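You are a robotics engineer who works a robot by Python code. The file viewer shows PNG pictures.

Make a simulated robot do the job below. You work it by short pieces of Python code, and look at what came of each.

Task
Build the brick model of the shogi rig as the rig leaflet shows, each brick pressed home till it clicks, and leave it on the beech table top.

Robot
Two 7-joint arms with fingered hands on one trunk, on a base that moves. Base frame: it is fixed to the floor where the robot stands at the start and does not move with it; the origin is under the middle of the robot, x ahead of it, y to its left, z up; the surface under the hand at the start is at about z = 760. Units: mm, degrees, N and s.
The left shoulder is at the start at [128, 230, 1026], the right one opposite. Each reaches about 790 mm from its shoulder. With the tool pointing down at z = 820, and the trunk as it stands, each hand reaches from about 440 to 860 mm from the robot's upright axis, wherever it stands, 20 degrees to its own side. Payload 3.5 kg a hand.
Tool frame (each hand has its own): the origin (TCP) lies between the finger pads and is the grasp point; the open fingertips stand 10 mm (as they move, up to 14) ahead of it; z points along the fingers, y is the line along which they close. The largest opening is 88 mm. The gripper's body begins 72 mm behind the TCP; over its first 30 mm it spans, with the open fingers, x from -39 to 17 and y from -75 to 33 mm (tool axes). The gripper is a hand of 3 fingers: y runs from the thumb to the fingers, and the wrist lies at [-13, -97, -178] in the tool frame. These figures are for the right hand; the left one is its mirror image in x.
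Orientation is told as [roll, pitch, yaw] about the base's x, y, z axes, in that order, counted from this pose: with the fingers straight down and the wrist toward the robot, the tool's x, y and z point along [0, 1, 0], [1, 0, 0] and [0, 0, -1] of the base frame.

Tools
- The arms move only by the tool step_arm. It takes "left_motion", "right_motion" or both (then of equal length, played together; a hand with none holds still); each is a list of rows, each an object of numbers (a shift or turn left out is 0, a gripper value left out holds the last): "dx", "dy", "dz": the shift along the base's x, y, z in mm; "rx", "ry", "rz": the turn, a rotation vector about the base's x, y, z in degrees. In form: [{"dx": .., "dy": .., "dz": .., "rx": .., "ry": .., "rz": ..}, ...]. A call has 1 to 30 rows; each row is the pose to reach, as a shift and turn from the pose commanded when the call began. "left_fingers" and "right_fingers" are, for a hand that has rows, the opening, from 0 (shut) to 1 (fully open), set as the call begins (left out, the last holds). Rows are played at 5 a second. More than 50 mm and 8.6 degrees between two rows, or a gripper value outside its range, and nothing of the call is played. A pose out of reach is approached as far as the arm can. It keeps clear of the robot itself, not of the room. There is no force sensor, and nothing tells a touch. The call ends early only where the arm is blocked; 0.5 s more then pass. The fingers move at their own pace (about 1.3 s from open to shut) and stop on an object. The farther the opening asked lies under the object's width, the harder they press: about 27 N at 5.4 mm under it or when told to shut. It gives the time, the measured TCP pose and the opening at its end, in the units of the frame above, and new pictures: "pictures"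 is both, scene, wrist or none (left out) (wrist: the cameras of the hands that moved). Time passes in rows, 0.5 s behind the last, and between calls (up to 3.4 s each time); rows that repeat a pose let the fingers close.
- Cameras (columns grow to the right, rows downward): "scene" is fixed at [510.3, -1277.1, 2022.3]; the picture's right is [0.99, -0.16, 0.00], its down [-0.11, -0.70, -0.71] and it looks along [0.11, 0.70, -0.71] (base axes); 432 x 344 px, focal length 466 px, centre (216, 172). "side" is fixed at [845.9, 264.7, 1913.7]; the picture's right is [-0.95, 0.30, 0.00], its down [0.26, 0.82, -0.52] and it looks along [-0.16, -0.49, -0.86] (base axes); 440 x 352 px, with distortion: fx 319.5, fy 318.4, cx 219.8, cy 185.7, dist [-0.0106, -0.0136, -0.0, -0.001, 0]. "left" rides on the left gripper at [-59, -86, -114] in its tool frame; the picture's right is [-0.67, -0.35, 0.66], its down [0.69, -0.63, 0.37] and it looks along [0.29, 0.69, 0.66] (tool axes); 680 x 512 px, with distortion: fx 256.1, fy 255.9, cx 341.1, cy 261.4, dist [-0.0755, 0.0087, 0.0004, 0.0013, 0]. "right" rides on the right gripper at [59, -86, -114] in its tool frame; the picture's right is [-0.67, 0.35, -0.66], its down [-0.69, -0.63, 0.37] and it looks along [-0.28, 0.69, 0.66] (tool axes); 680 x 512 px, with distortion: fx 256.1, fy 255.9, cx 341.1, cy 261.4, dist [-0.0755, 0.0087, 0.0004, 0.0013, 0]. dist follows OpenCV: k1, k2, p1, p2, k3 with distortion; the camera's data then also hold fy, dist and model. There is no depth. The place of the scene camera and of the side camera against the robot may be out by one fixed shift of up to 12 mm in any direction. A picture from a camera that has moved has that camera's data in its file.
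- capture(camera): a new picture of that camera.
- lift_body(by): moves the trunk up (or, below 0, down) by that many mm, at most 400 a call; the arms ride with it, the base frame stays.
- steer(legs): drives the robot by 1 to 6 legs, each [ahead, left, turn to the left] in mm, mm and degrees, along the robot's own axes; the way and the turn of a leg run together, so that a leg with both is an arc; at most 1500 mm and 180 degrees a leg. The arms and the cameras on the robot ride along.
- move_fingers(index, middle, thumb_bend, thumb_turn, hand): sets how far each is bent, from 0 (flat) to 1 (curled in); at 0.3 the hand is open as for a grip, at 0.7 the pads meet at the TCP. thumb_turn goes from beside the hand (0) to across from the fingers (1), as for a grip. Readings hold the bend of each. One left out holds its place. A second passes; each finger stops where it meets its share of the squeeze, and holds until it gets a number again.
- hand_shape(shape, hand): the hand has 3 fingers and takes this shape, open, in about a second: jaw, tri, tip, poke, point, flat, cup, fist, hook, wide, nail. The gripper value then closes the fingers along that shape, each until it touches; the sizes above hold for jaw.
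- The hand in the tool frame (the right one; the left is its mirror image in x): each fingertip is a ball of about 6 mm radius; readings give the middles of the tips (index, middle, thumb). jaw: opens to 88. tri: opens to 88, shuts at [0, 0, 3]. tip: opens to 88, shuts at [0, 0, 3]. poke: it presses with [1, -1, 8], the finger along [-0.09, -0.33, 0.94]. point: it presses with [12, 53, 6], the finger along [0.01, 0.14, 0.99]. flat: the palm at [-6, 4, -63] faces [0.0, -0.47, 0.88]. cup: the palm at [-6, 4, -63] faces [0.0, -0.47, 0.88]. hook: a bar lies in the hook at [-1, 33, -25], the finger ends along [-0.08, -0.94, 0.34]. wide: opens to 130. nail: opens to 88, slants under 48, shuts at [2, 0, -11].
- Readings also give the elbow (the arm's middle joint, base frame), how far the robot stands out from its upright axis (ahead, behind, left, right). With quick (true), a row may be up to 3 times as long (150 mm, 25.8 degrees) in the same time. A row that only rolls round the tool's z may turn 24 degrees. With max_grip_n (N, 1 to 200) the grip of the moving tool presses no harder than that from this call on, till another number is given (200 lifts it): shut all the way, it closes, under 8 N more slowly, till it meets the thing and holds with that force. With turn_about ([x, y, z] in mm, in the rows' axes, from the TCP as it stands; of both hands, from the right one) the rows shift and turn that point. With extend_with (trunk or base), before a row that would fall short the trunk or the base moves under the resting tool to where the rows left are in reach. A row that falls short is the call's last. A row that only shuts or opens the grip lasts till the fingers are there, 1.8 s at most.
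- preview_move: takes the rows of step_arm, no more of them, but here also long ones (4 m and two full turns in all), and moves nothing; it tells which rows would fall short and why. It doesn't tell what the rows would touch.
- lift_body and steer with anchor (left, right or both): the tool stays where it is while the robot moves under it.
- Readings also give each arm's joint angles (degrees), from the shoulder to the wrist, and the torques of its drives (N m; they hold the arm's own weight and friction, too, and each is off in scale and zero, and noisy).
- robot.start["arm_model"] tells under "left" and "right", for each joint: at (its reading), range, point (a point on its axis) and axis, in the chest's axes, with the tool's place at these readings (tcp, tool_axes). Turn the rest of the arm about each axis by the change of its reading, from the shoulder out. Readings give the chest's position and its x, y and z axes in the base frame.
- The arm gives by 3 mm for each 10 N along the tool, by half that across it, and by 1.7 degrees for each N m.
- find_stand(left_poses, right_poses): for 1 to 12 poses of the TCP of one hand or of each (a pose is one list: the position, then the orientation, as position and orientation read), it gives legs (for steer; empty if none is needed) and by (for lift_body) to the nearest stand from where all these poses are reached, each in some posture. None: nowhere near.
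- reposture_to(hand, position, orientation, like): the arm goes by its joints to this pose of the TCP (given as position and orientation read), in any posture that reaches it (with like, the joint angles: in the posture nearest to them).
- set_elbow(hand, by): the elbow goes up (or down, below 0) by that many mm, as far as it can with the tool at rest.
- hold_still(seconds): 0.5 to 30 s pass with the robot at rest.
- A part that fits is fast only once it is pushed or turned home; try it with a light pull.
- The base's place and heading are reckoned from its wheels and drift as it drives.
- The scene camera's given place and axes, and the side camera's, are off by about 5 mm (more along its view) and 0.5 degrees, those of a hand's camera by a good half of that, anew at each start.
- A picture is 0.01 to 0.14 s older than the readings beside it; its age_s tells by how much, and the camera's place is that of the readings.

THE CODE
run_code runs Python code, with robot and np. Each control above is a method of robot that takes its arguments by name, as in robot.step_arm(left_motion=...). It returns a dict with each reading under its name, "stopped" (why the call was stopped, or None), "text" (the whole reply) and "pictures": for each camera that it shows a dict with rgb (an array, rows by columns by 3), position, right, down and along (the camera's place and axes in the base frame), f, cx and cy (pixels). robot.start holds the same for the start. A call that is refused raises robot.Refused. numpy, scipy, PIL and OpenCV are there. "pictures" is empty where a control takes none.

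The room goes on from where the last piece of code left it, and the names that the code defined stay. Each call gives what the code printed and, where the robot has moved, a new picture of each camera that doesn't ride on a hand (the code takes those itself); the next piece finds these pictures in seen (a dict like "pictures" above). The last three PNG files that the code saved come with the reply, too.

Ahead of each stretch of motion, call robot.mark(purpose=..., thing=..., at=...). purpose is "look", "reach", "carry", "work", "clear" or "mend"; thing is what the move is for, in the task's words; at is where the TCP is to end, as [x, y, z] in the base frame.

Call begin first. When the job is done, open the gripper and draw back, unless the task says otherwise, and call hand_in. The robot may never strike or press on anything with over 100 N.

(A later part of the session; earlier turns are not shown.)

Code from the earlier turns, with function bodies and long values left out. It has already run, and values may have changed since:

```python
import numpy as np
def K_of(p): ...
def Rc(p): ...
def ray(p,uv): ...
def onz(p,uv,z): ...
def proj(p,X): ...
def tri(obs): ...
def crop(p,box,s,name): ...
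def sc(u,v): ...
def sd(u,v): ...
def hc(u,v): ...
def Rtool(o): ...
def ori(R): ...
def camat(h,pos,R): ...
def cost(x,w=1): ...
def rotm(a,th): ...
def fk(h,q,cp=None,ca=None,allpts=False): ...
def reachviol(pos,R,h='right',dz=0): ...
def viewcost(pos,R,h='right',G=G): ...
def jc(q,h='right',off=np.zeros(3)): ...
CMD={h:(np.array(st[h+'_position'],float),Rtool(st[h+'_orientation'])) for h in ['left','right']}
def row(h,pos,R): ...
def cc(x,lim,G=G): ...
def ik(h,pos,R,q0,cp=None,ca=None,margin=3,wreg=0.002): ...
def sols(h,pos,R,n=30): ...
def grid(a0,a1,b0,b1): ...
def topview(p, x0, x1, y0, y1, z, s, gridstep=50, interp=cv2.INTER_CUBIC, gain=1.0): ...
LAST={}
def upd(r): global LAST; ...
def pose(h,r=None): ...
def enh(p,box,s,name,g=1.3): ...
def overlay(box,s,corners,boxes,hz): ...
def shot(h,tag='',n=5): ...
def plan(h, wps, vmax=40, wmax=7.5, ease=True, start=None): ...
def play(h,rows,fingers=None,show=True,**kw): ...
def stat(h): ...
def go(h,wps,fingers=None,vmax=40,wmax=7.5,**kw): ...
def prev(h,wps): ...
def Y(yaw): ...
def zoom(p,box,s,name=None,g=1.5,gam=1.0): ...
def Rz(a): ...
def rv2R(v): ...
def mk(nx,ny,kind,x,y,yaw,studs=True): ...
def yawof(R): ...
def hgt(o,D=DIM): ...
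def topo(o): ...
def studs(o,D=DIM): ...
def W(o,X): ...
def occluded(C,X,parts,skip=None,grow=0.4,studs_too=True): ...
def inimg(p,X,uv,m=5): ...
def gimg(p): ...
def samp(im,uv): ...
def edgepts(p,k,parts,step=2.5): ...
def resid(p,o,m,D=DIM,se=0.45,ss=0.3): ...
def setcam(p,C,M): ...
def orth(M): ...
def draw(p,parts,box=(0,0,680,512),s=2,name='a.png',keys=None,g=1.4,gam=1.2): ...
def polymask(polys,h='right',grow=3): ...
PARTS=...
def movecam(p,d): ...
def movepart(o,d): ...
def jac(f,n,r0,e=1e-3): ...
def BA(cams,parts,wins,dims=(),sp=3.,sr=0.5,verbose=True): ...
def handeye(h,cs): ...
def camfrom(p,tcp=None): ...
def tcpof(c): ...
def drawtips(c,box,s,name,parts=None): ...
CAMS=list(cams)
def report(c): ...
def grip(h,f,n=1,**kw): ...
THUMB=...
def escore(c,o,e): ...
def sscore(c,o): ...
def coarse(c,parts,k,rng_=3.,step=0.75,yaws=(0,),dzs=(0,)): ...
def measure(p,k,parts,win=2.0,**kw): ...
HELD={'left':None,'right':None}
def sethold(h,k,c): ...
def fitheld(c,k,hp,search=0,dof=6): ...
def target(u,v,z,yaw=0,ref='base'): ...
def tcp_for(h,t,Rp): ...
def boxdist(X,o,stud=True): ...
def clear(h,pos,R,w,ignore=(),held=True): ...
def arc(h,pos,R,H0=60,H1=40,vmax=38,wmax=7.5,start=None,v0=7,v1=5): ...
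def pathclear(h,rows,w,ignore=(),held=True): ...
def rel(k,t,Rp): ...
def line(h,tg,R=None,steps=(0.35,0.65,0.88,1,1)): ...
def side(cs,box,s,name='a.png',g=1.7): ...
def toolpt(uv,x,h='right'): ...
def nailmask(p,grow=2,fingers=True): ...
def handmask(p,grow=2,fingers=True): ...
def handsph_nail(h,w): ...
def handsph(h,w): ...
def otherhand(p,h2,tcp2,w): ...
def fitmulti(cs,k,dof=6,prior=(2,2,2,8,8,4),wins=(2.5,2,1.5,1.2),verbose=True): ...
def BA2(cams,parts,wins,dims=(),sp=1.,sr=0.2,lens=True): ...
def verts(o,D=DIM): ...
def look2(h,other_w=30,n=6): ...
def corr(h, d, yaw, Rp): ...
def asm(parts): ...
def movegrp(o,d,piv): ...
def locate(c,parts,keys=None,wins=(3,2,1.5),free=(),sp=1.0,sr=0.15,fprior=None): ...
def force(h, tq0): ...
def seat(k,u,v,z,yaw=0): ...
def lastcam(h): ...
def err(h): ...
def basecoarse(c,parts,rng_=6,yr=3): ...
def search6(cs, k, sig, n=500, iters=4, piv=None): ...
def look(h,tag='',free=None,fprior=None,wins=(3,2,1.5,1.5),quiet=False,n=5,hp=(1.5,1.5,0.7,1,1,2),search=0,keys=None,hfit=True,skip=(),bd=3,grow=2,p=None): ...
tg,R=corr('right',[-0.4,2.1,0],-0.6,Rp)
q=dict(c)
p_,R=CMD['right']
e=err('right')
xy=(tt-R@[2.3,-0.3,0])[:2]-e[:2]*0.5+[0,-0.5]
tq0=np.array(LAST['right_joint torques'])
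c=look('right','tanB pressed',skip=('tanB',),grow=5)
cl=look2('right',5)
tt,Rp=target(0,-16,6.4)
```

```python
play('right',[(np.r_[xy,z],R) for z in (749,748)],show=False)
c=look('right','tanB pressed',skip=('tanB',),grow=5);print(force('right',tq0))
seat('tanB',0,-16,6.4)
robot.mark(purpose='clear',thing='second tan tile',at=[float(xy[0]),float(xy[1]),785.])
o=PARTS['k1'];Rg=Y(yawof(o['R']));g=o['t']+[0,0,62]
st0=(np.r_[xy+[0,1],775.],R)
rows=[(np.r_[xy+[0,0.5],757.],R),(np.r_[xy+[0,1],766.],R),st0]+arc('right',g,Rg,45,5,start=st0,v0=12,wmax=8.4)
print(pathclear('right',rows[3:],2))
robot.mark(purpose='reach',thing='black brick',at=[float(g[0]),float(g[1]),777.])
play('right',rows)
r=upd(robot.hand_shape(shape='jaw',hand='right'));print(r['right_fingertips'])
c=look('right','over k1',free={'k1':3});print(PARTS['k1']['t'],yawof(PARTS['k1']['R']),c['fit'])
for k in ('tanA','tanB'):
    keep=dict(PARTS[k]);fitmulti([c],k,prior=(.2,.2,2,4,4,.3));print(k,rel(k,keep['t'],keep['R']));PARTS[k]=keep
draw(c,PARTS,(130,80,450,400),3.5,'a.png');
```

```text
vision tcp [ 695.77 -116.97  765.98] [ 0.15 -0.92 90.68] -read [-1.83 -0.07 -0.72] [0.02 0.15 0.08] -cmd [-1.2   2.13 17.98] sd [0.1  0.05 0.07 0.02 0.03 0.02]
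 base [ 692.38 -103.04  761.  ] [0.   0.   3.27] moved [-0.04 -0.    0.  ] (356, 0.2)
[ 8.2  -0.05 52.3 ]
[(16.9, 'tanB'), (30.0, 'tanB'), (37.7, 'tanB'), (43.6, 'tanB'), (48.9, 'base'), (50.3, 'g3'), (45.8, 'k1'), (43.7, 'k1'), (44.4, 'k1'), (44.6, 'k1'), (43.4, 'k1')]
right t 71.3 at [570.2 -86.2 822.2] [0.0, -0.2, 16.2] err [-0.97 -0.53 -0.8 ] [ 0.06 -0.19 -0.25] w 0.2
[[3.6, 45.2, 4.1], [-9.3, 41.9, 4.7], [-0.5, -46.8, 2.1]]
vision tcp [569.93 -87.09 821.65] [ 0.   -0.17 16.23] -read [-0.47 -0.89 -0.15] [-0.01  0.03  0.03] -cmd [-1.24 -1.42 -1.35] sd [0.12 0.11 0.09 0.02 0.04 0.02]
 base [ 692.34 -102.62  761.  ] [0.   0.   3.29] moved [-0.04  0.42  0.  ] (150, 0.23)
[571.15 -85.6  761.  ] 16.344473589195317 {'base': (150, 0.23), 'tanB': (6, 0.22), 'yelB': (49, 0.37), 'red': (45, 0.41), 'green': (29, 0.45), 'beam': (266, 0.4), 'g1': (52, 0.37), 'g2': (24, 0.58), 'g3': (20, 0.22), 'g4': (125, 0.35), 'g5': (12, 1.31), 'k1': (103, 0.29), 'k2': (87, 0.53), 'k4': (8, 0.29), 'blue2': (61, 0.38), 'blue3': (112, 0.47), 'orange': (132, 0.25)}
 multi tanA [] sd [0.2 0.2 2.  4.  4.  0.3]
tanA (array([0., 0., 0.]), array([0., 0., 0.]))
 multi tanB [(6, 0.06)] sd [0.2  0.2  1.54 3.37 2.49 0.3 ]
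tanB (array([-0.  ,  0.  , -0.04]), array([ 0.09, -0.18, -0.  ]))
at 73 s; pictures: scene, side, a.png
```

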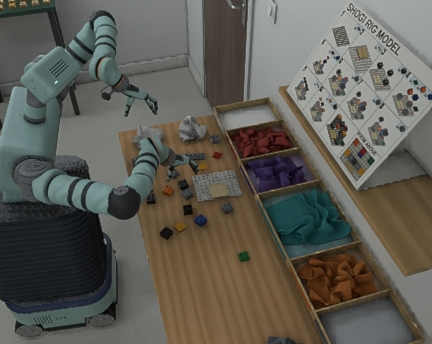

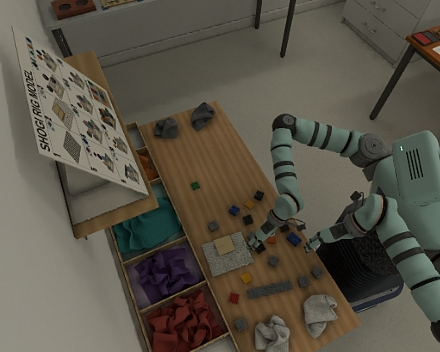

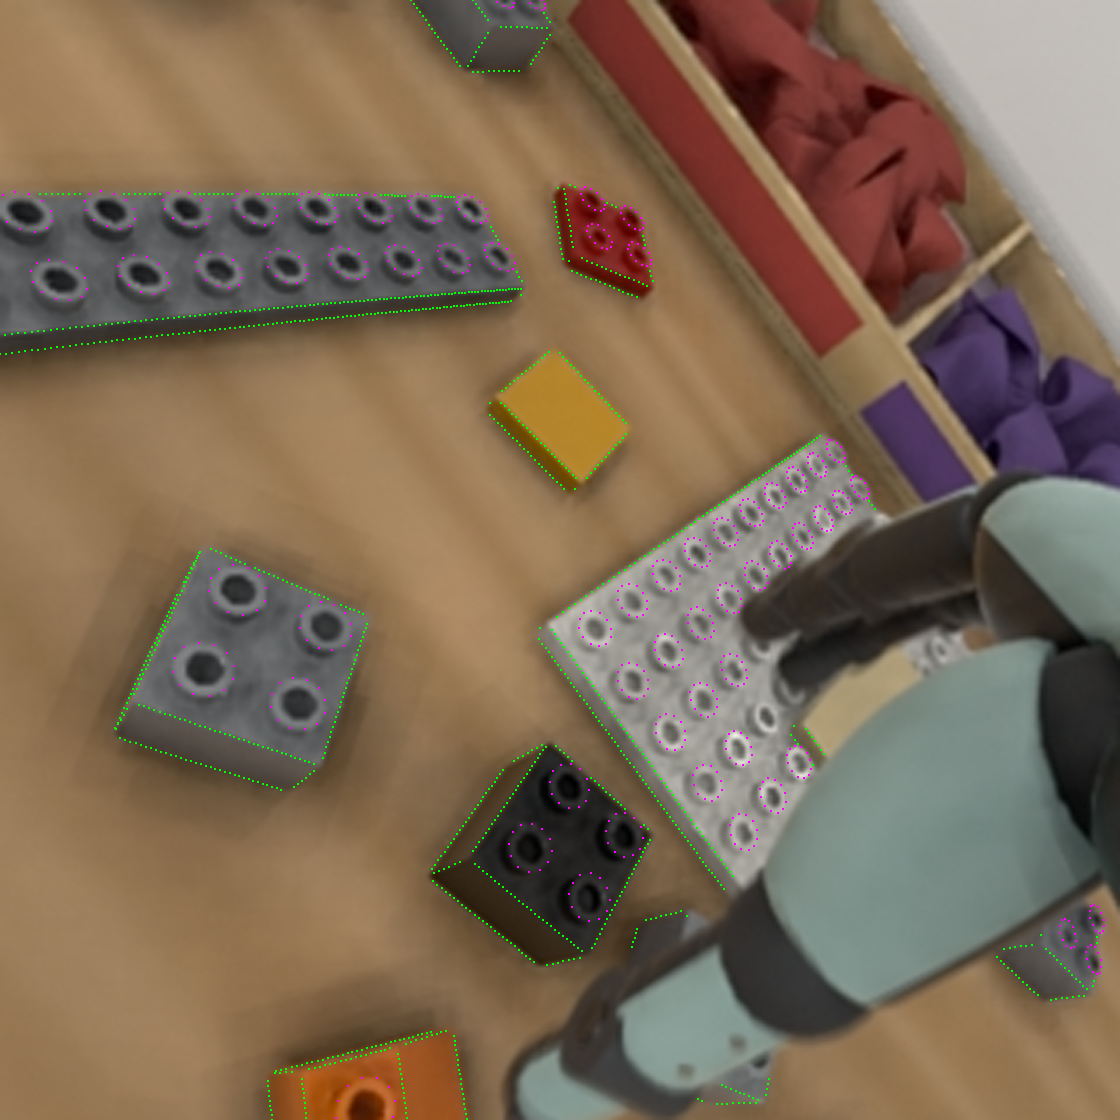

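```python
def sgn(h): return 1 if h=='right' else -1
def pick(h,k,yaw,width=32,zc=16.3,op=14,force_n=200,off=(0,0),steps=(0.12,0.35,0.6,0.8,0.94,1)):
    o=PARTS[k];Rg=Y(yaw);g=o['t']-Rg@[-1.0*sgn(h)+off[0],off[1],0]+[0,0,zc];e=err(h)
    print('clear',clear(h,g,Rg,width+op,(k,)))
    tg=g-np.r_[e[:2]*0.6,0.6]
    play(h,line(h,tg,Rg,steps=steps),fingers=(width+op)/88,show=False)
    play(h,[(tg,Rg)]*2,fingers=0,max_grip_n=force_n)
    print(LAST[h+'_fingertips'])
    c=look(h,k+' closed',skip=(k,),grow=4)
    PARTS[k]['on']='hand';fitheld(c,k,(3,3,4),3,3);sethold(h,k,c)
    return c
def showheld(c,name='a.png',box=(260,230,410,380),s=6):
    q=dict(c);q['mask']=c['hmask']
    if c['hand']=='left': box=(682-box[2],box[1],682-box[0],box[3])
    drawtips(q,box,s,name)
c=pick('right','k1',yawof(PARTS['k1']['R']));showheld(c)
zoom(c,(260,230,460,400),5,'b.png',2.0,1.3);
```

```text
clear (-0.5, 'orange')
right t 75.9 at [571.9 -84.1 777. ] [0.0, -0.2, 16.2] err [ 0.29 -0.32  0.3 ] [ 0.06 -0.19 -0.14] w 22.7
[[4.6, 17.7, 3.4], [-8.3, 18.4, 2.9], [1.0, -19.5, 2.2]]
vision tcp [570.95 -84.9  775.52] [ 0.03 -0.19 16.23] -read [-0.95 -0.8  -1.48] [0.03 0.02 0.03] -cmd [-0.66 -1.11 -1.18] sd [0.07 0.08 0.06 0.02 0.03 0.02]
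 base [ 692.29 -102.64  761.  ] [0.   0.   3.26] moved [-0.05 -0.02  0.  ] (90, 0.24)
 held fit {'k1': (58, 0.47)} {'k1': array([0.19, 0.1 , 0.47])}
in hand k1 [-0.94 -1.17 14.52] rot [-0.04  0.19 -0.63]
at 76 s; pictures: scene, side, a.png, b.png
```

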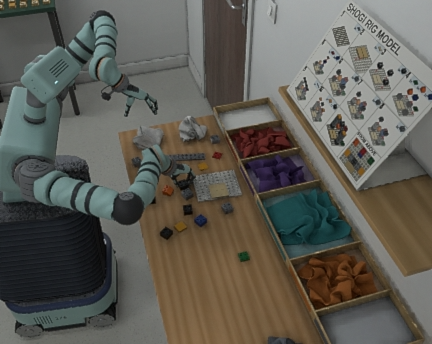

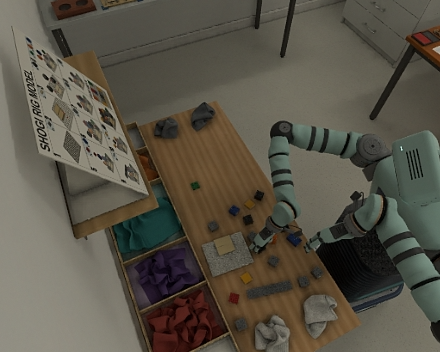

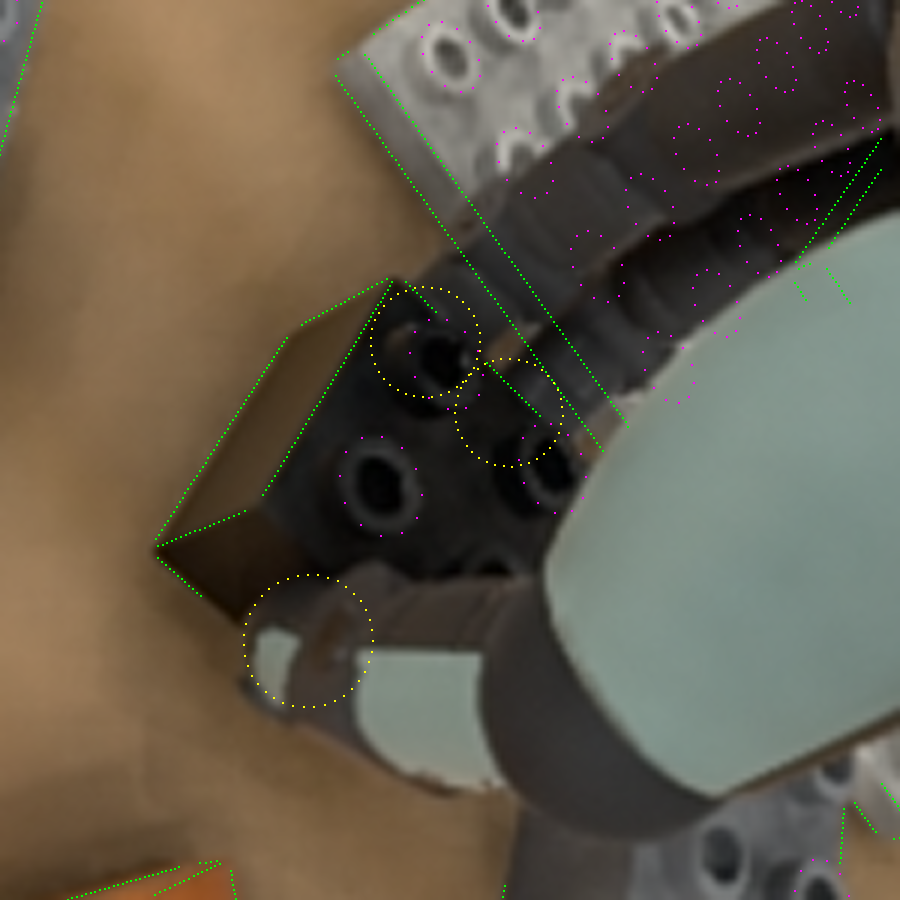

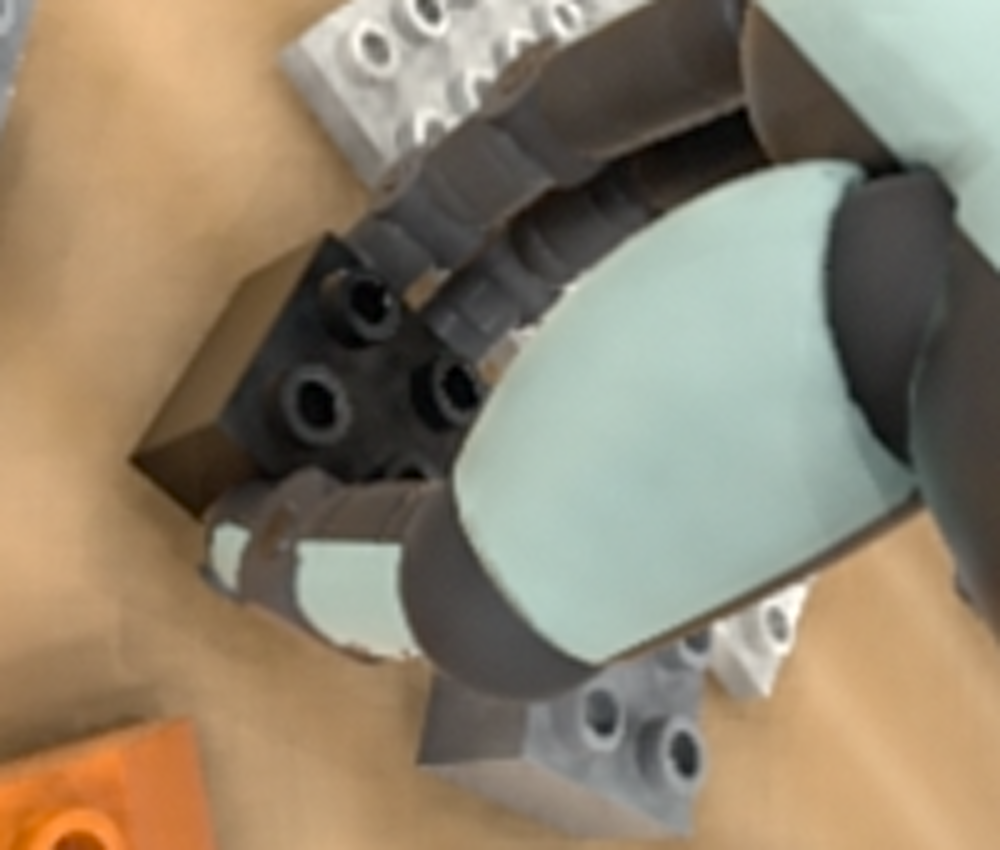

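```python
THUMB[-19.5]=[(301,334),(307,327),(321,323),(327,327),(348,327),(352,320),(358,307),(378,283),(398,270),(428,261),(443,331),(380,364),(364,370),(344,362),(335,363),(318,356),(308,351),(300,345)]
_boxdist=boxdist
def boxdist(X,o,stud=True):
    d=_boxdist(X,o,stud)
    if o['kind']=='S':
        x=(X-o['t'])@o['R'];n=np.array([12.5,0,16.]);n/=np.linalg.norm(n);d=np.maximum(d,(x-[0,0,20.5])@n)
    return d
def carry(h,uvz,yaw,thing,H0=50,H1=35,gap=4.,w=32):
    tt,Rp=target(*uvz,yaw);pos,R=tcp_for(h,tt+[0,0,4.5+gap],Rp)
    rows=arc(h,pos,R,H0,H1,wmax=8.2)
    cl_=pathclear(h,rows,w);print('clear',cl_);print(prev(h,rows))
    if min(x[0] for x in cl_)<2: raise RuntimeError('too close')
    robot.mark(purpose='carry',thing=thing,at=[float(x) for x in pos-[0,0,4.5+gap]])
    play(h,rows)
    return measure_held(h,uvz,yaw)
def measure_held(h,uvz,yaw,second=True,prior=(1,1,1,2,2,2),sig=(.6,.6,.6,1,1,1),w=32):
    k=HELD[h][0];c=look(h,k+' hover',hfit=False);cs=[c]
    if second: cs.append(look2(h,w))
    if sig: search6(cs,k,sig,n=300,iters=3)
    fitmulti(cs,k,prior=prior,wins=(2,1.5,1.2));sethold(h,k,c)
    tt,Rp=target(*uvz,yaw);d,rv=rel(k,tt,Rp);print('rel',d,rv);c['second']=cs[-1]
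    return c,d,rv
c,d,rv=carry('right',(-64,-16,6.4),0,'black brick',H0=45,H1=30);showheld(c)
draw(c['second'],PARTS,(420,150,560,280),8,'b.png');
```

```text
clear [(10.7, 'orange'), (8.7, 'g3'), (12.7, 'g3'), (10.6, 'g3'), (9.3, 'g3'), (4.1, 'base')]
every row is in reach
right t 77.9 at [ 631.3 -121.4  791.1] [0.2, -0.2, 4.1] err [ 0.94 -0.15  0.68] [ 0.17 -0.    0.21] w 22.5
vision tcp [ 631.88 -121.63  790.66] [ 0.13 -0.2   4.08] -read [ 0.58 -0.23 -0.44] [-0.07 -0.01 -0.02] -cmd [ 1.52 -0.38  0.23] sd [0.09 0.07 0.06 0.02 0.04 0.01]
 base [ 692.29 -102.7   761.  ] [0.   0.   3.29] moved [-0.01 -0.05  0.  ] (320, 0.24)
 multi k1 [(63, 0.17)] sd [0.52 0.26 0.62 0.57 1.01 0.48]
in hand k1 [-0.84 -1.03 14.65] rot [-0.36  0.76  0.42]
rel [ 1.64 -0.26  8.6 ] [-0.23  0.55  1.22]
at 78 s; pictures: scene, side, a.png, b.png
```

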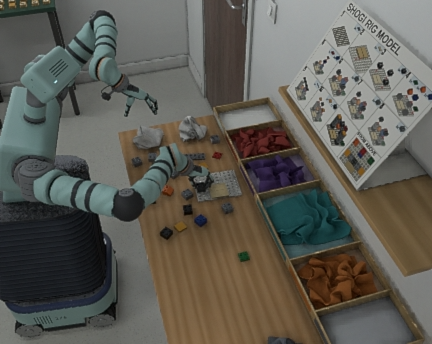

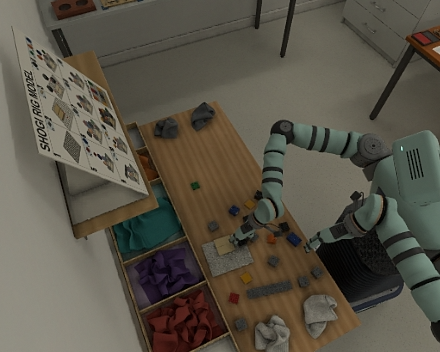

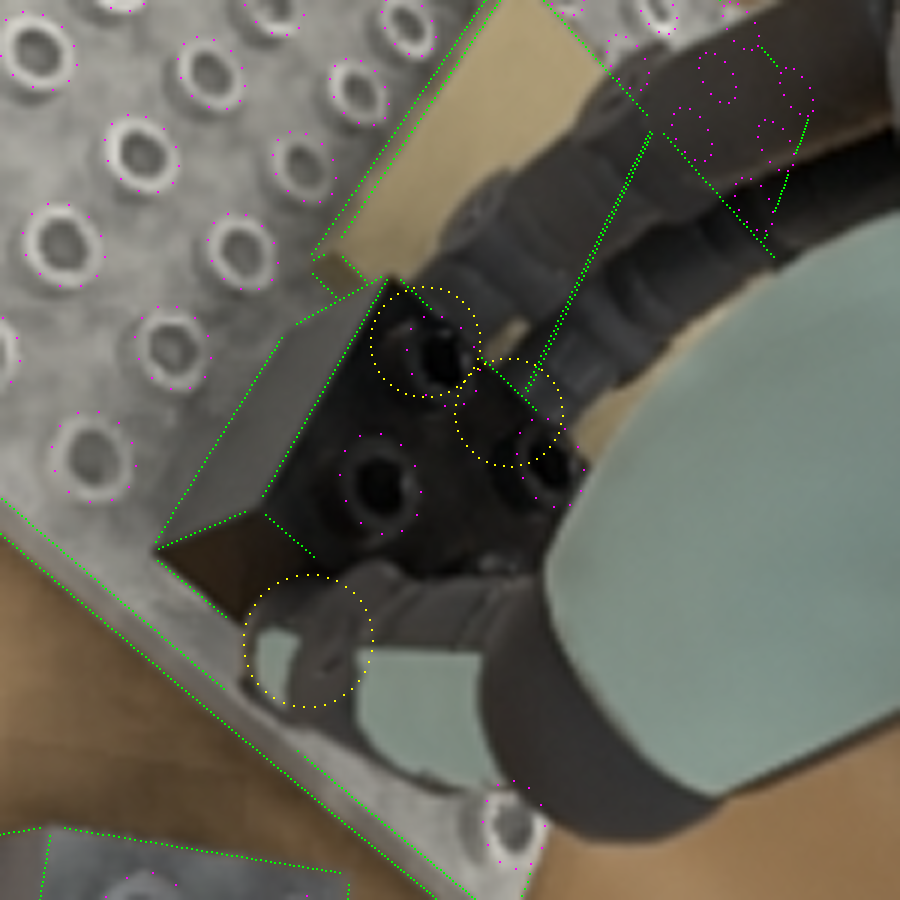

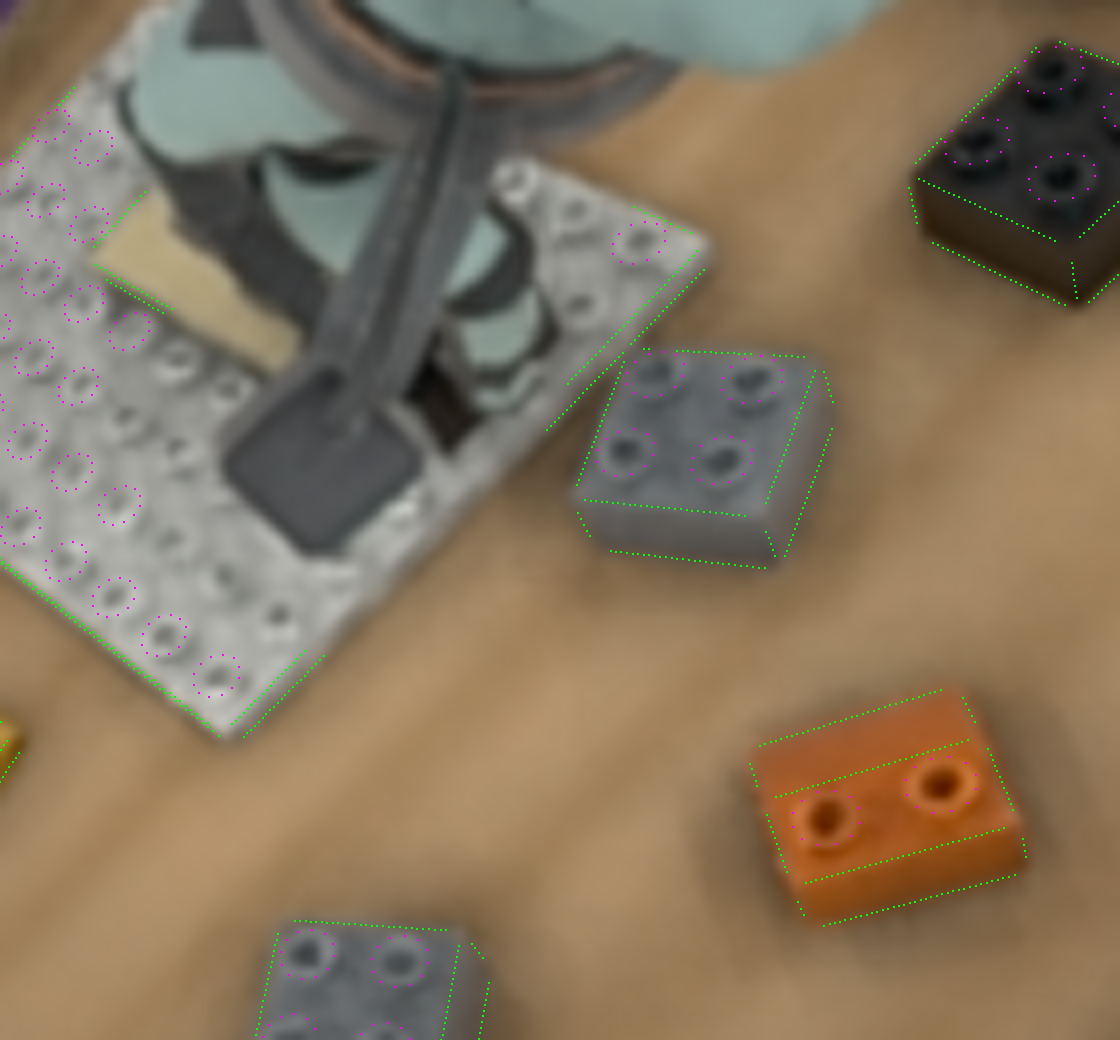

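```python
def settle(h,uvz,yaw,d,rv,zto=2.5,second=True):
    tt,Rp=target(*uvz,yaw);tg,R=corr(h,[d[0],d[1],0],rv[2]*0.8,Rp);z0=tg[2];dz=d[2]-zto
    TQ[h]=np.array(LAST[h+'_joint torques'])
    play(h,[(tg-[0,0,dz*s],R) for s in(0.25,0.6,0.85,1)],show=False);print('F',force(h,TQ[h]))
    return measure_held(h,uvz,yaw,second,sig=None,prior=(.5,.5,.7,1,1,1))
TQ={}
c,d,rv=settle('right',(-64,-16,6.4),0,d,rv,second=False);showheld(c)
```

```text
F [2.35 1.33 2.17]
vision tcp [ 629.27 -121.88  785.86] [ 0.16 -0.24  3.1 ] -read [-0.03 -0.98 -1.04] [-0.04  0.05 -0.1 ] -cmd [ 0.55 -0.78  1.53] sd [0.09 0.07 0.06 0.02 0.04 0.01]
 base [ 692.3  -102.67  761.  ] [0.  0.  3.3] moved [0.01 0.02 0.  ] (287, 0.3)
 multi k1 [(61, 0.12)] sd [0.33 0.19 0.44 0.48 0.72 0.4 ]
in hand k1 [-0.83 -0.99 14.71] rot [-0.01  0.56  0.28]
rel [-0.96 -0.33  3.74] [0.15 0.32 0.08]
at 79 s; pictures: scene, side, a.png
```

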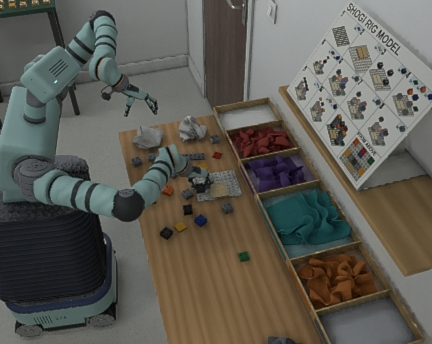

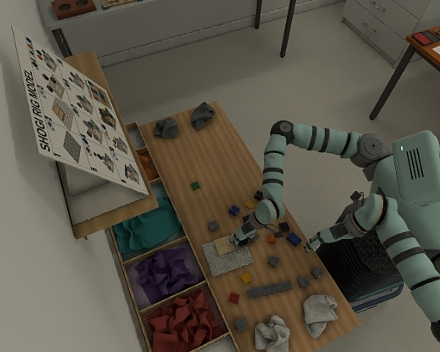

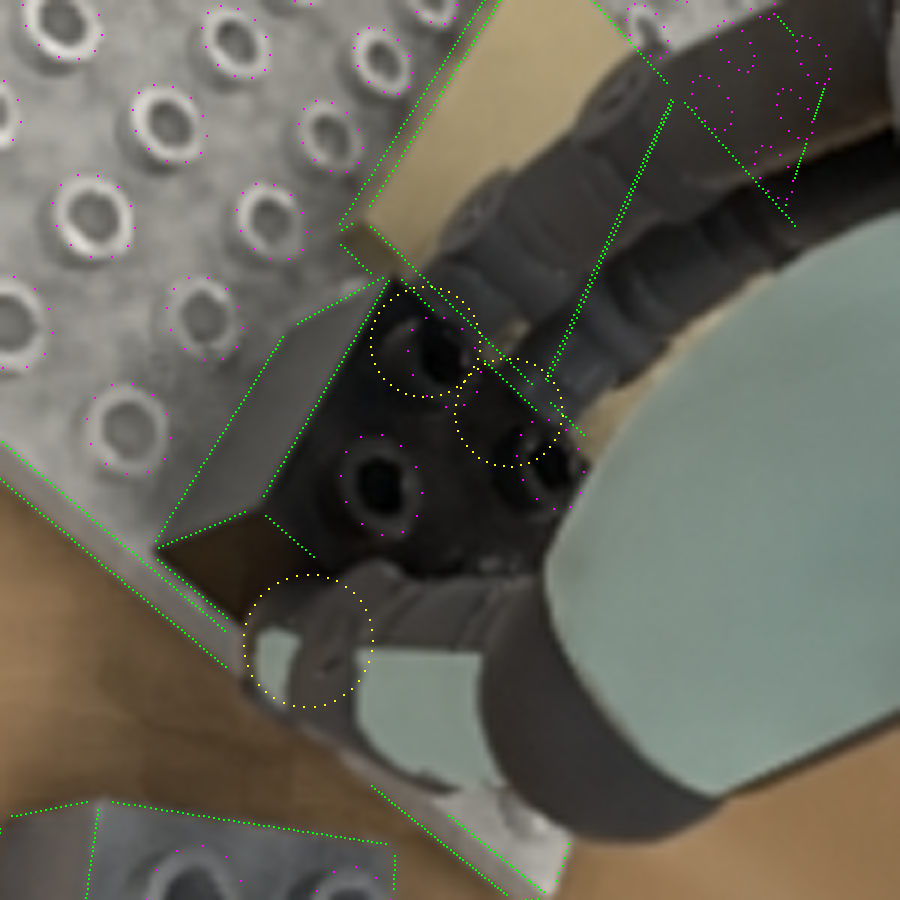

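```python
def press(h,uvz,yaw,d,N=28,thing='',second=False,gain=0.7):
    tt,Rp=target(*uvz,yaw);p_,R=CMD[h];tg=p_-Rp@[d[0]*gain,d[1]*gain,0];zc=tcpof(lastcam(h))[0][2]
    zt=zc-d[2]-0.33*N-0.6;dz=p_[2]-zt
    robot.mark(purpose='work',thing=thing,at=[float(tg[0]),float(tg[1]),float(zc-d[2])])
    play(h,[(tg-[0,0,dz*s],R) for s in(0.15,0.4,0.7,0.92,1)],show=False);print('F',force(h,TQ[h]),LAST[h+'_fingertips'])
    k=HELD[h][0];c=look(h,k+' pressed',hfit=False);tt,Rp=target(*uvz,yaw);cs=[c]
    if second: cs.append(look2(h,32))
    PARTS[k].update(t=tt+[0,0,0.5],R=Rp.copy());search6(cs,k,(.1,.1,1.2,1.5,1.5,.1),n=200,iters=3)
    fitmulti(cs,k,prior=(.2,.2,2,3,3,.3),wins=(2,1.5,1.2));sethold(h,k,c)
    d,rv=rel(k,tt,Rp);print('rel',d,rv)
    return c,d,rv
c,d,rv=press('right',(-64,-16,6.4),0,d,28,'black brick');showheld(c)
```

```text
F [ 0.05  0.   33.66] [[4.6, 17.7, 3.4], [-9.1, 17.6, 4.0], [-0.3, -19.6, 2.5]]
vision tcp [ 629.05 -121.57  783.81] [ 0.21 -0.81  3.06] -read [ 0.75 -0.37  0.01] [ 0.01 -0.11 -0.04] -cmd [-0.33 -0.73 11.54] sd [0.08 0.07 0.06 0.02 0.03 0.01]
 base [ 692.3  -102.67  761.  ] [0.   0.   3.29] moved [-0.  0.  0.] (280, 0.3)
 multi k1 [(65, 0.23)] sd [0.19 0.14 0.36 0.48 0.84 0.24]
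in hand k1 [-1.47 -0.12 13.99] rot [ 0.16 -0.17  0.32]
rel [-0.16 -0.65  2.41] [ 0.36 -0.98  0.09]
at 80 s; pictures: scene, side, a.png
```

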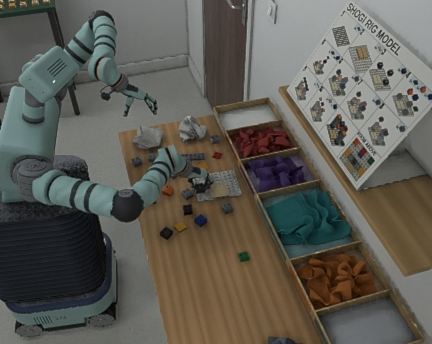

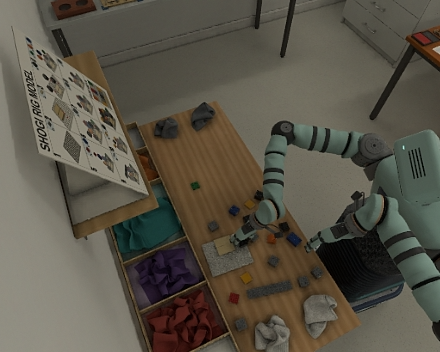

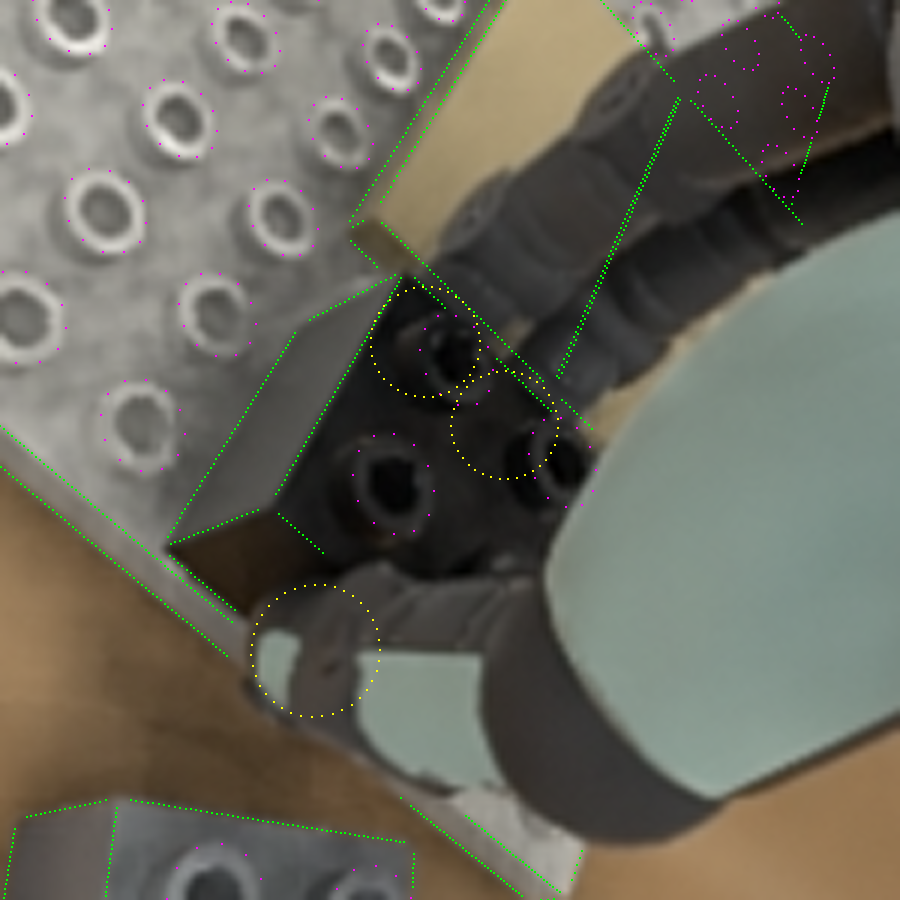

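```python
c,d,rv=press('right',(-64,-16,6.4),0,np.array([-0.9,-0.4,d[2]]),42,'black brick',gain=1.0);showheld(c)
side(CAMS[-3:],(270,250,370,360),5,'b.png',2.0)
```

```text
F [-0.43 -0.54 43.69] [[5.1, 16.3, 2.7], [-8.8, 15.9, 2.0], [0.4, -21.0, 1.9]]
vision tcp [ 630.15 -120.84  782.09] [ 0.21 -0.89  3.02] -read [ 1.05 -0.24 -0.51] [ 0.01 -0.08  0.02] -cmd [-0.11 -0.46 15.15] sd [0.08 0.07 0.06 0.02 0.03 0.01]
 base [ 692.33 -102.61  761.  ] [0.  0.  3.3] moved [0.03 0.06 0.  ] (283, 0.28)
 multi k1 [(63, 0.32)] sd [0.19 0.14 0.35 0.47 0.79 0.25]
in hand k1 [-2.03 -1.28 12.17] rot [0.03 0.06 0.47]
rel [-0.23 -0.6   2.49] [ 0.23 -0.83  0.19]
at 81 s; pictures: scene, side, a.png, b.png
```

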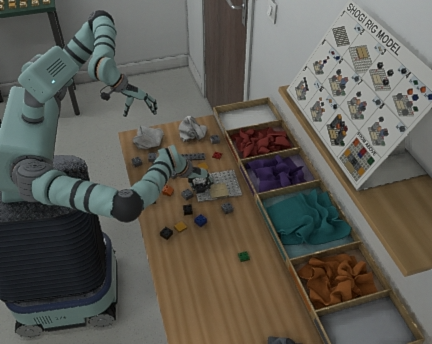

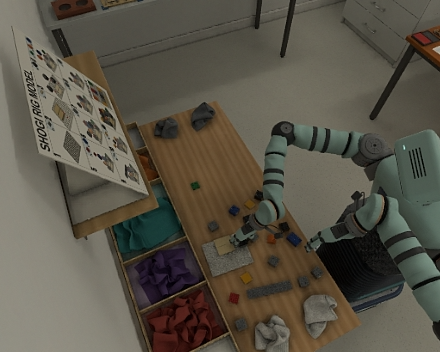

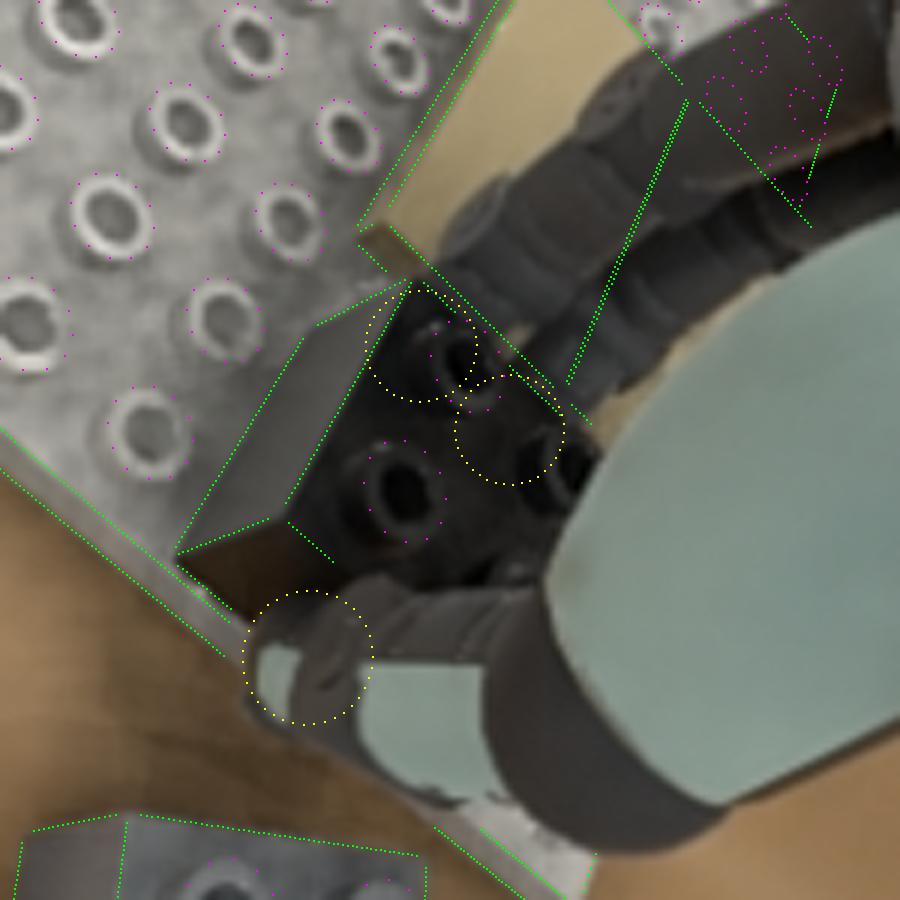

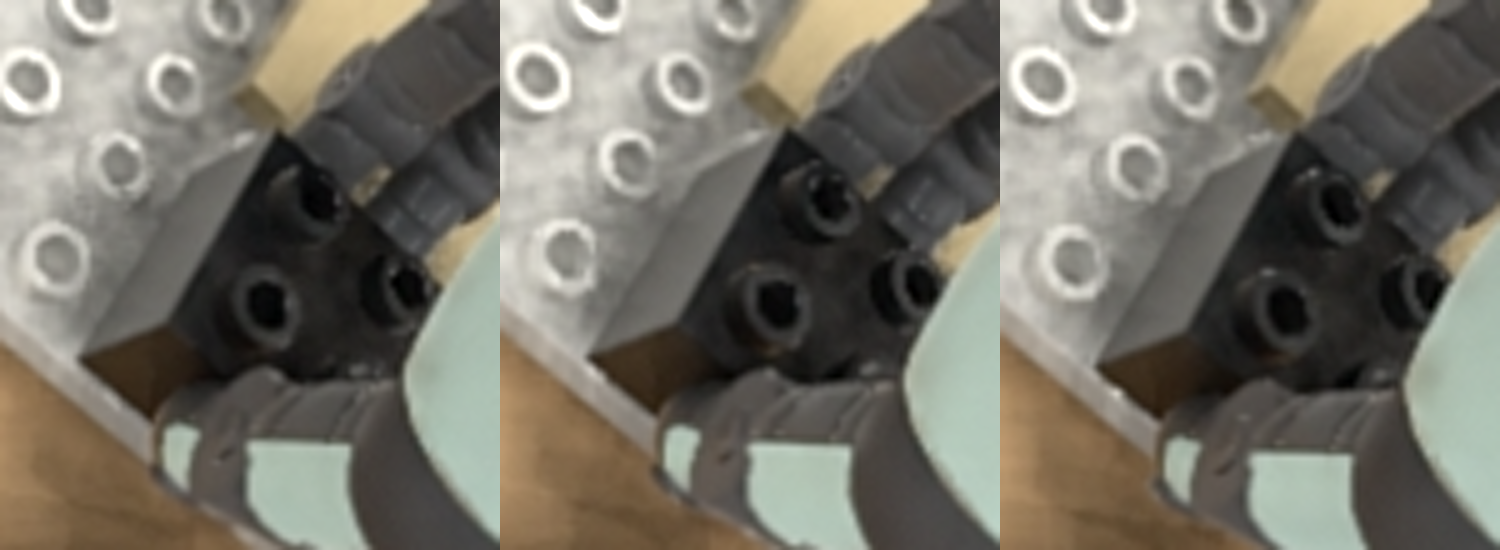

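```python
tt,Rp=target(-64,-16,6.4)
for cc_ in CAMS[-2:]:
    PARTS['k1'].update(t=tt+[0,0,3],R=Rp.copy());fitmulti([cc_],'k1',prior=(3,3,3,2,2,2),wins=(2,1.5,1.2,1.2));print(rel('k1',tt,Rp))
sethold('right','k1',CAMS[-1])
robot.mark(purpose='mend',thing='black brick',at=[630.,-121.,784.])
p_,R=CMD['right']
play('right',[(p_+[0,0,z],R) for z in (7,13,16.5)],show=False);print('F',force('right',TQ['right']))
c,d,rv=measure_held('right',(-64,-16,6.4),0,second=False,prior=(2,2,2,1,1,1));showheld(c)
```

```text
multi k1 [(65, 0.15)] sd [0.74 0.32 0.88 0.54 0.9  0.47]
(array([-0.84, -0.41,  3.14]), array([ 0.33, -0.56,  0.24]))
 multi k1 [(63, 0.15)] sd [0.73 0.31 0.85 0.5  0.86 0.46]
(array([-0.63, -0.42,  2.99]), array([ 0.2 , -0.49,  0.66]))
in hand k1 [-1.85 -1.68 11.67] rot [-0.    0.4   0.93]
F [1.87 0.59 1.29]
vision tcp [ 630.88 -120.42  784.09] [ 0.12 -0.25  3.06] -read [-0.02 -1.22 -0.31] [ 0.13 -0.05 -0.04] -cmd [ 0.63 -0.03  0.65] sd [0.08 0.07 0.06 0.02 0.04 0.01]
 base [ 692.33 -102.61  761.  ] [0.   0.   3.29] moved [-0.    0.01  0.  ] (285, 0.29)
 multi k1 [(65, 0.18)] sd [0.64 0.31 0.81 0.5  0.67 0.43]
in hand k1 [-1.46 -1.89 13.17] rot [0.14 0.71 1.1 ]
rel [-0.2   0.32  3.51] [0.25 0.45 0.87]
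at 82 s; pictures: scene, side, a.png
```

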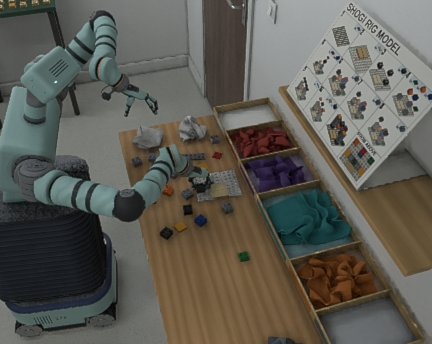

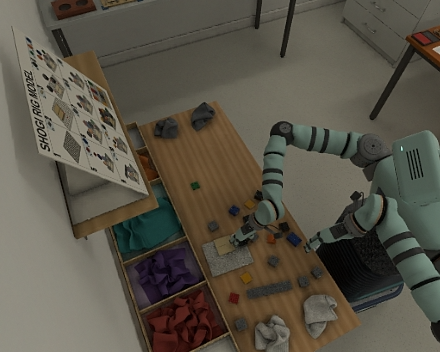

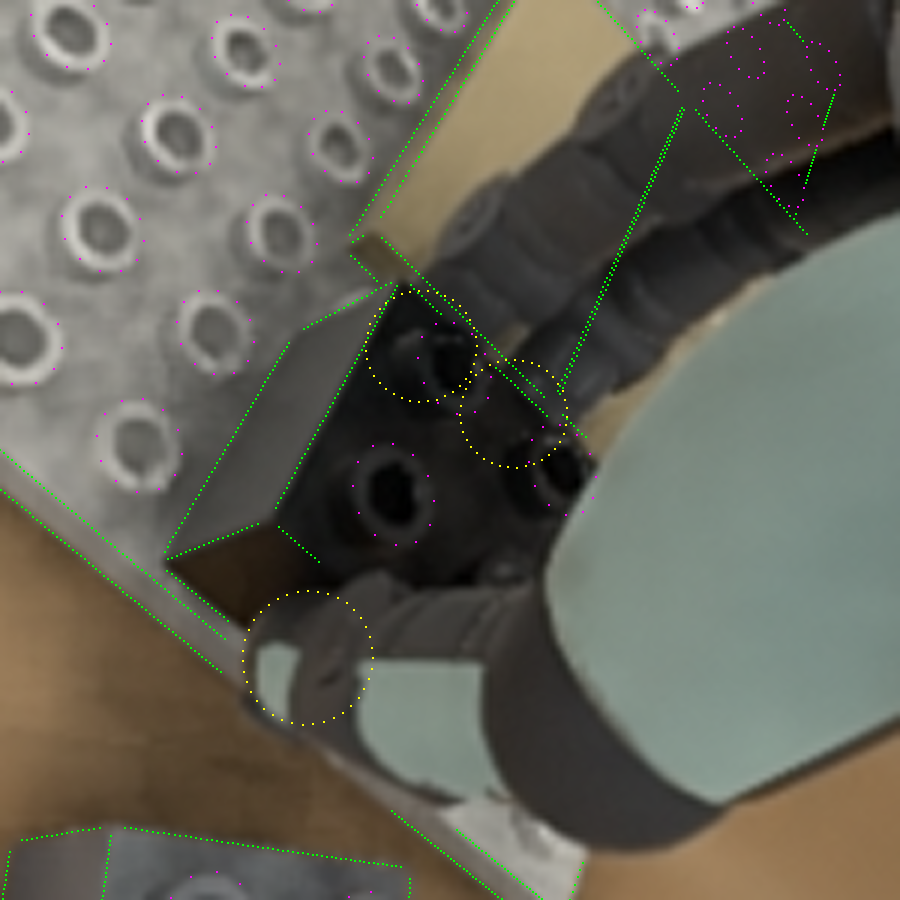

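```python
tt,Rp=target(-64,-16,6.4);tg,R=corr('right',[-0.2,0.1,0],0.4,Rp)
play('right',[(tg-[0,0,z],R) for z in (1,3,6,9,10.5)],show=False);print('F',force('right',TQ['right']))
def measure_in(h,uvz,yaw,second=False,w=32):
    k=HELD[h][0];c=look(h,k+' pressed',hfit=False);tt,Rp=target(*uvz,yaw);cs=[c]
    if second: cs.append(look2(h,w))
    o=PARTS[k];z=float(np.clip((o['t']-tt)[2]+0.8,0,4));o.update(t=tt+[0,0,z],R=Rp.copy())
    search6(cs,k,(.4,.4,1.2,1,1,.5),n=300,iters=3);fitmulti(cs,k,prior=(1,1,2,2,2,1),wins=(2,1.5,1.2));sethold(h,k,c)
    d,rv=rel(k,tt,Rp);keep=dict(PARTS[k])
    PARTS[k].update(t=tt+[0,0,d[2]],R=Rp.copy());fitmulti(cs,k,prior=(.05,.05,2,2,2,.1),wins=(1.5,1.2));d2,rv2=rel(k,tt,Rp);PARTS[k]=keep
    print('rel free',d,rv,' centred',d2,rv2);return c,d,rv
c,d,rv=measure_in('right',(-64,-16,6.4),0);showheld(c)
```

```text
F [ 0.44 -0.72 28.09]
vision tcp [ 630.64 -120.09  782.49] [ 0.2  -0.71  2.59] -read [-0.46  0.01 -1.11] [-0.09 -0.11 -0.02] -cmd [0.17 0.4  9.56] sd [0.08 0.07 0.06 0.02 0.04 0.01]
 base [ 692.32 -102.61  761.  ] [0.   0.   3.29] moved [-0.01 -0.01  0.  ] (281, 0.31)
 multi k1 [(63, 0.15)] sd [0.57 0.28 0.69 0.54 0.85 0.42]
in hand k1 [-1.89 -1.47 12.12] rot [-0.16  0.48  1.56]
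 multi k1 [(61, 0.48)] sd [0.05 0.05 0.33 0.41 0.8  0.1 ]
rel free [0.07 0.25 2.95] [ 0.02 -0.23  0.87]  centred [0.   0.01 2.88] [-0.49 -0.07  0.02]
at 83 s; pictures: scene, side, a.png
```

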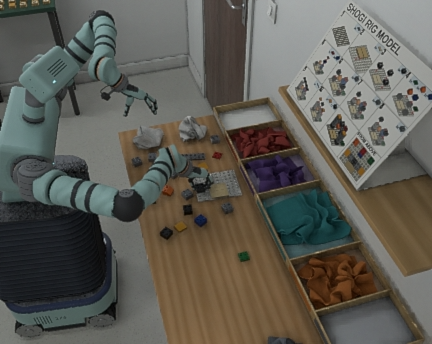

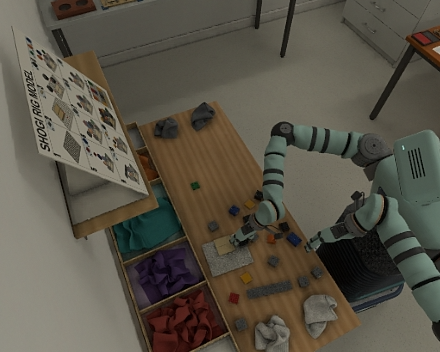

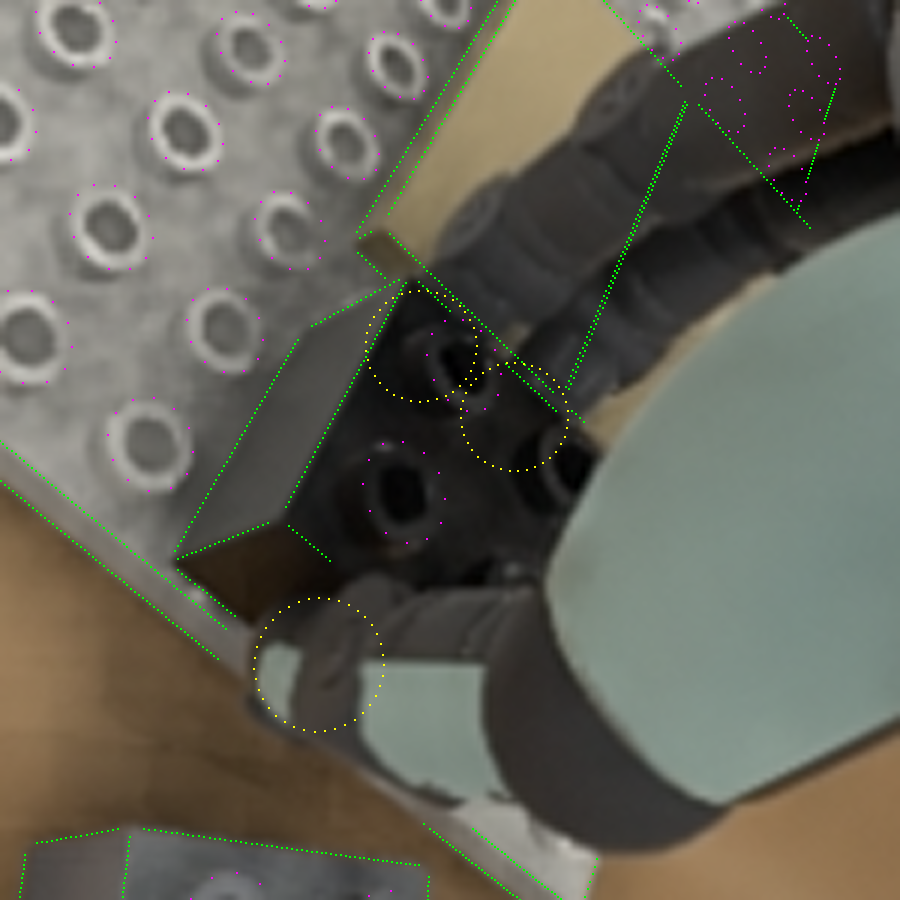

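```python
p_,R=CMD['right']
play('right',[(p_+[0,0,z],R) for z in (5,8.5,9.5)],show=False);print('F',force('right',TQ['right']))
p_,R=CMD['right']
robot.mark(purpose='work',thing='black brick',at=[630.,-121.,800.])
play('right',[(p_+[0,0,z],R) for z in (0,0,1,6,14,23,28)],fingers=40/88)
HELD['right']=None;PARTS['k1']['on']='loose'
c=look('right','k1 released',skip=('k1',))
cl=look2('right',40);tt,Rp=target(-64,-16,6.4)
PARTS['k1'].update(t=tt+[0,0,3.],R=Rp.copy())
search6([c,cl],'k1',(.6,.6,.8,1.5,1.5,1));fitmulti([c,cl],'k1',wins=(2,1.5,1.2));print('rel',rel('k1',tt,Rp))
drawtips(c,(240,240,390,390),6,'a.png');zoom(c,(240,260,360,380),8,'b.png',1.8,1.3);
```

```text
F [1.02 1.36 4.54]
right t 86.9 at [ 630.4 -121.1  812.8] [0.2, -0.2, 2.6] err [-0.07 -0.61  2.37] [ 0.17 -0.01  0.09] w 40.2
vision tcp [ 630.33 -121.11  811.3 ] [ 0.15 -0.19  2.55] -read [-0.07 -0.01 -1.5 ] [-0.05  0.   -0.05] -cmd [-0.14 -0.62  0.87] sd [0.11 0.08 0.07 0.02 0.04 0.01]
 base [ 692.3  -102.64  761.  ] [0.   0.   3.27] moved [-0.02 -0.03  0.  ] (275, 0.23)
 multi k1 [(77, 0.21), (8, 0.4)] sd [0.44 0.32 0.69 0.65 0.93 0.46]
rel (array([-0.12,  0.27,  3.21]), array([-0.04, -0.11,  0.68]))
at 87 s; pictures: scene, side, a.png, b.png
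```

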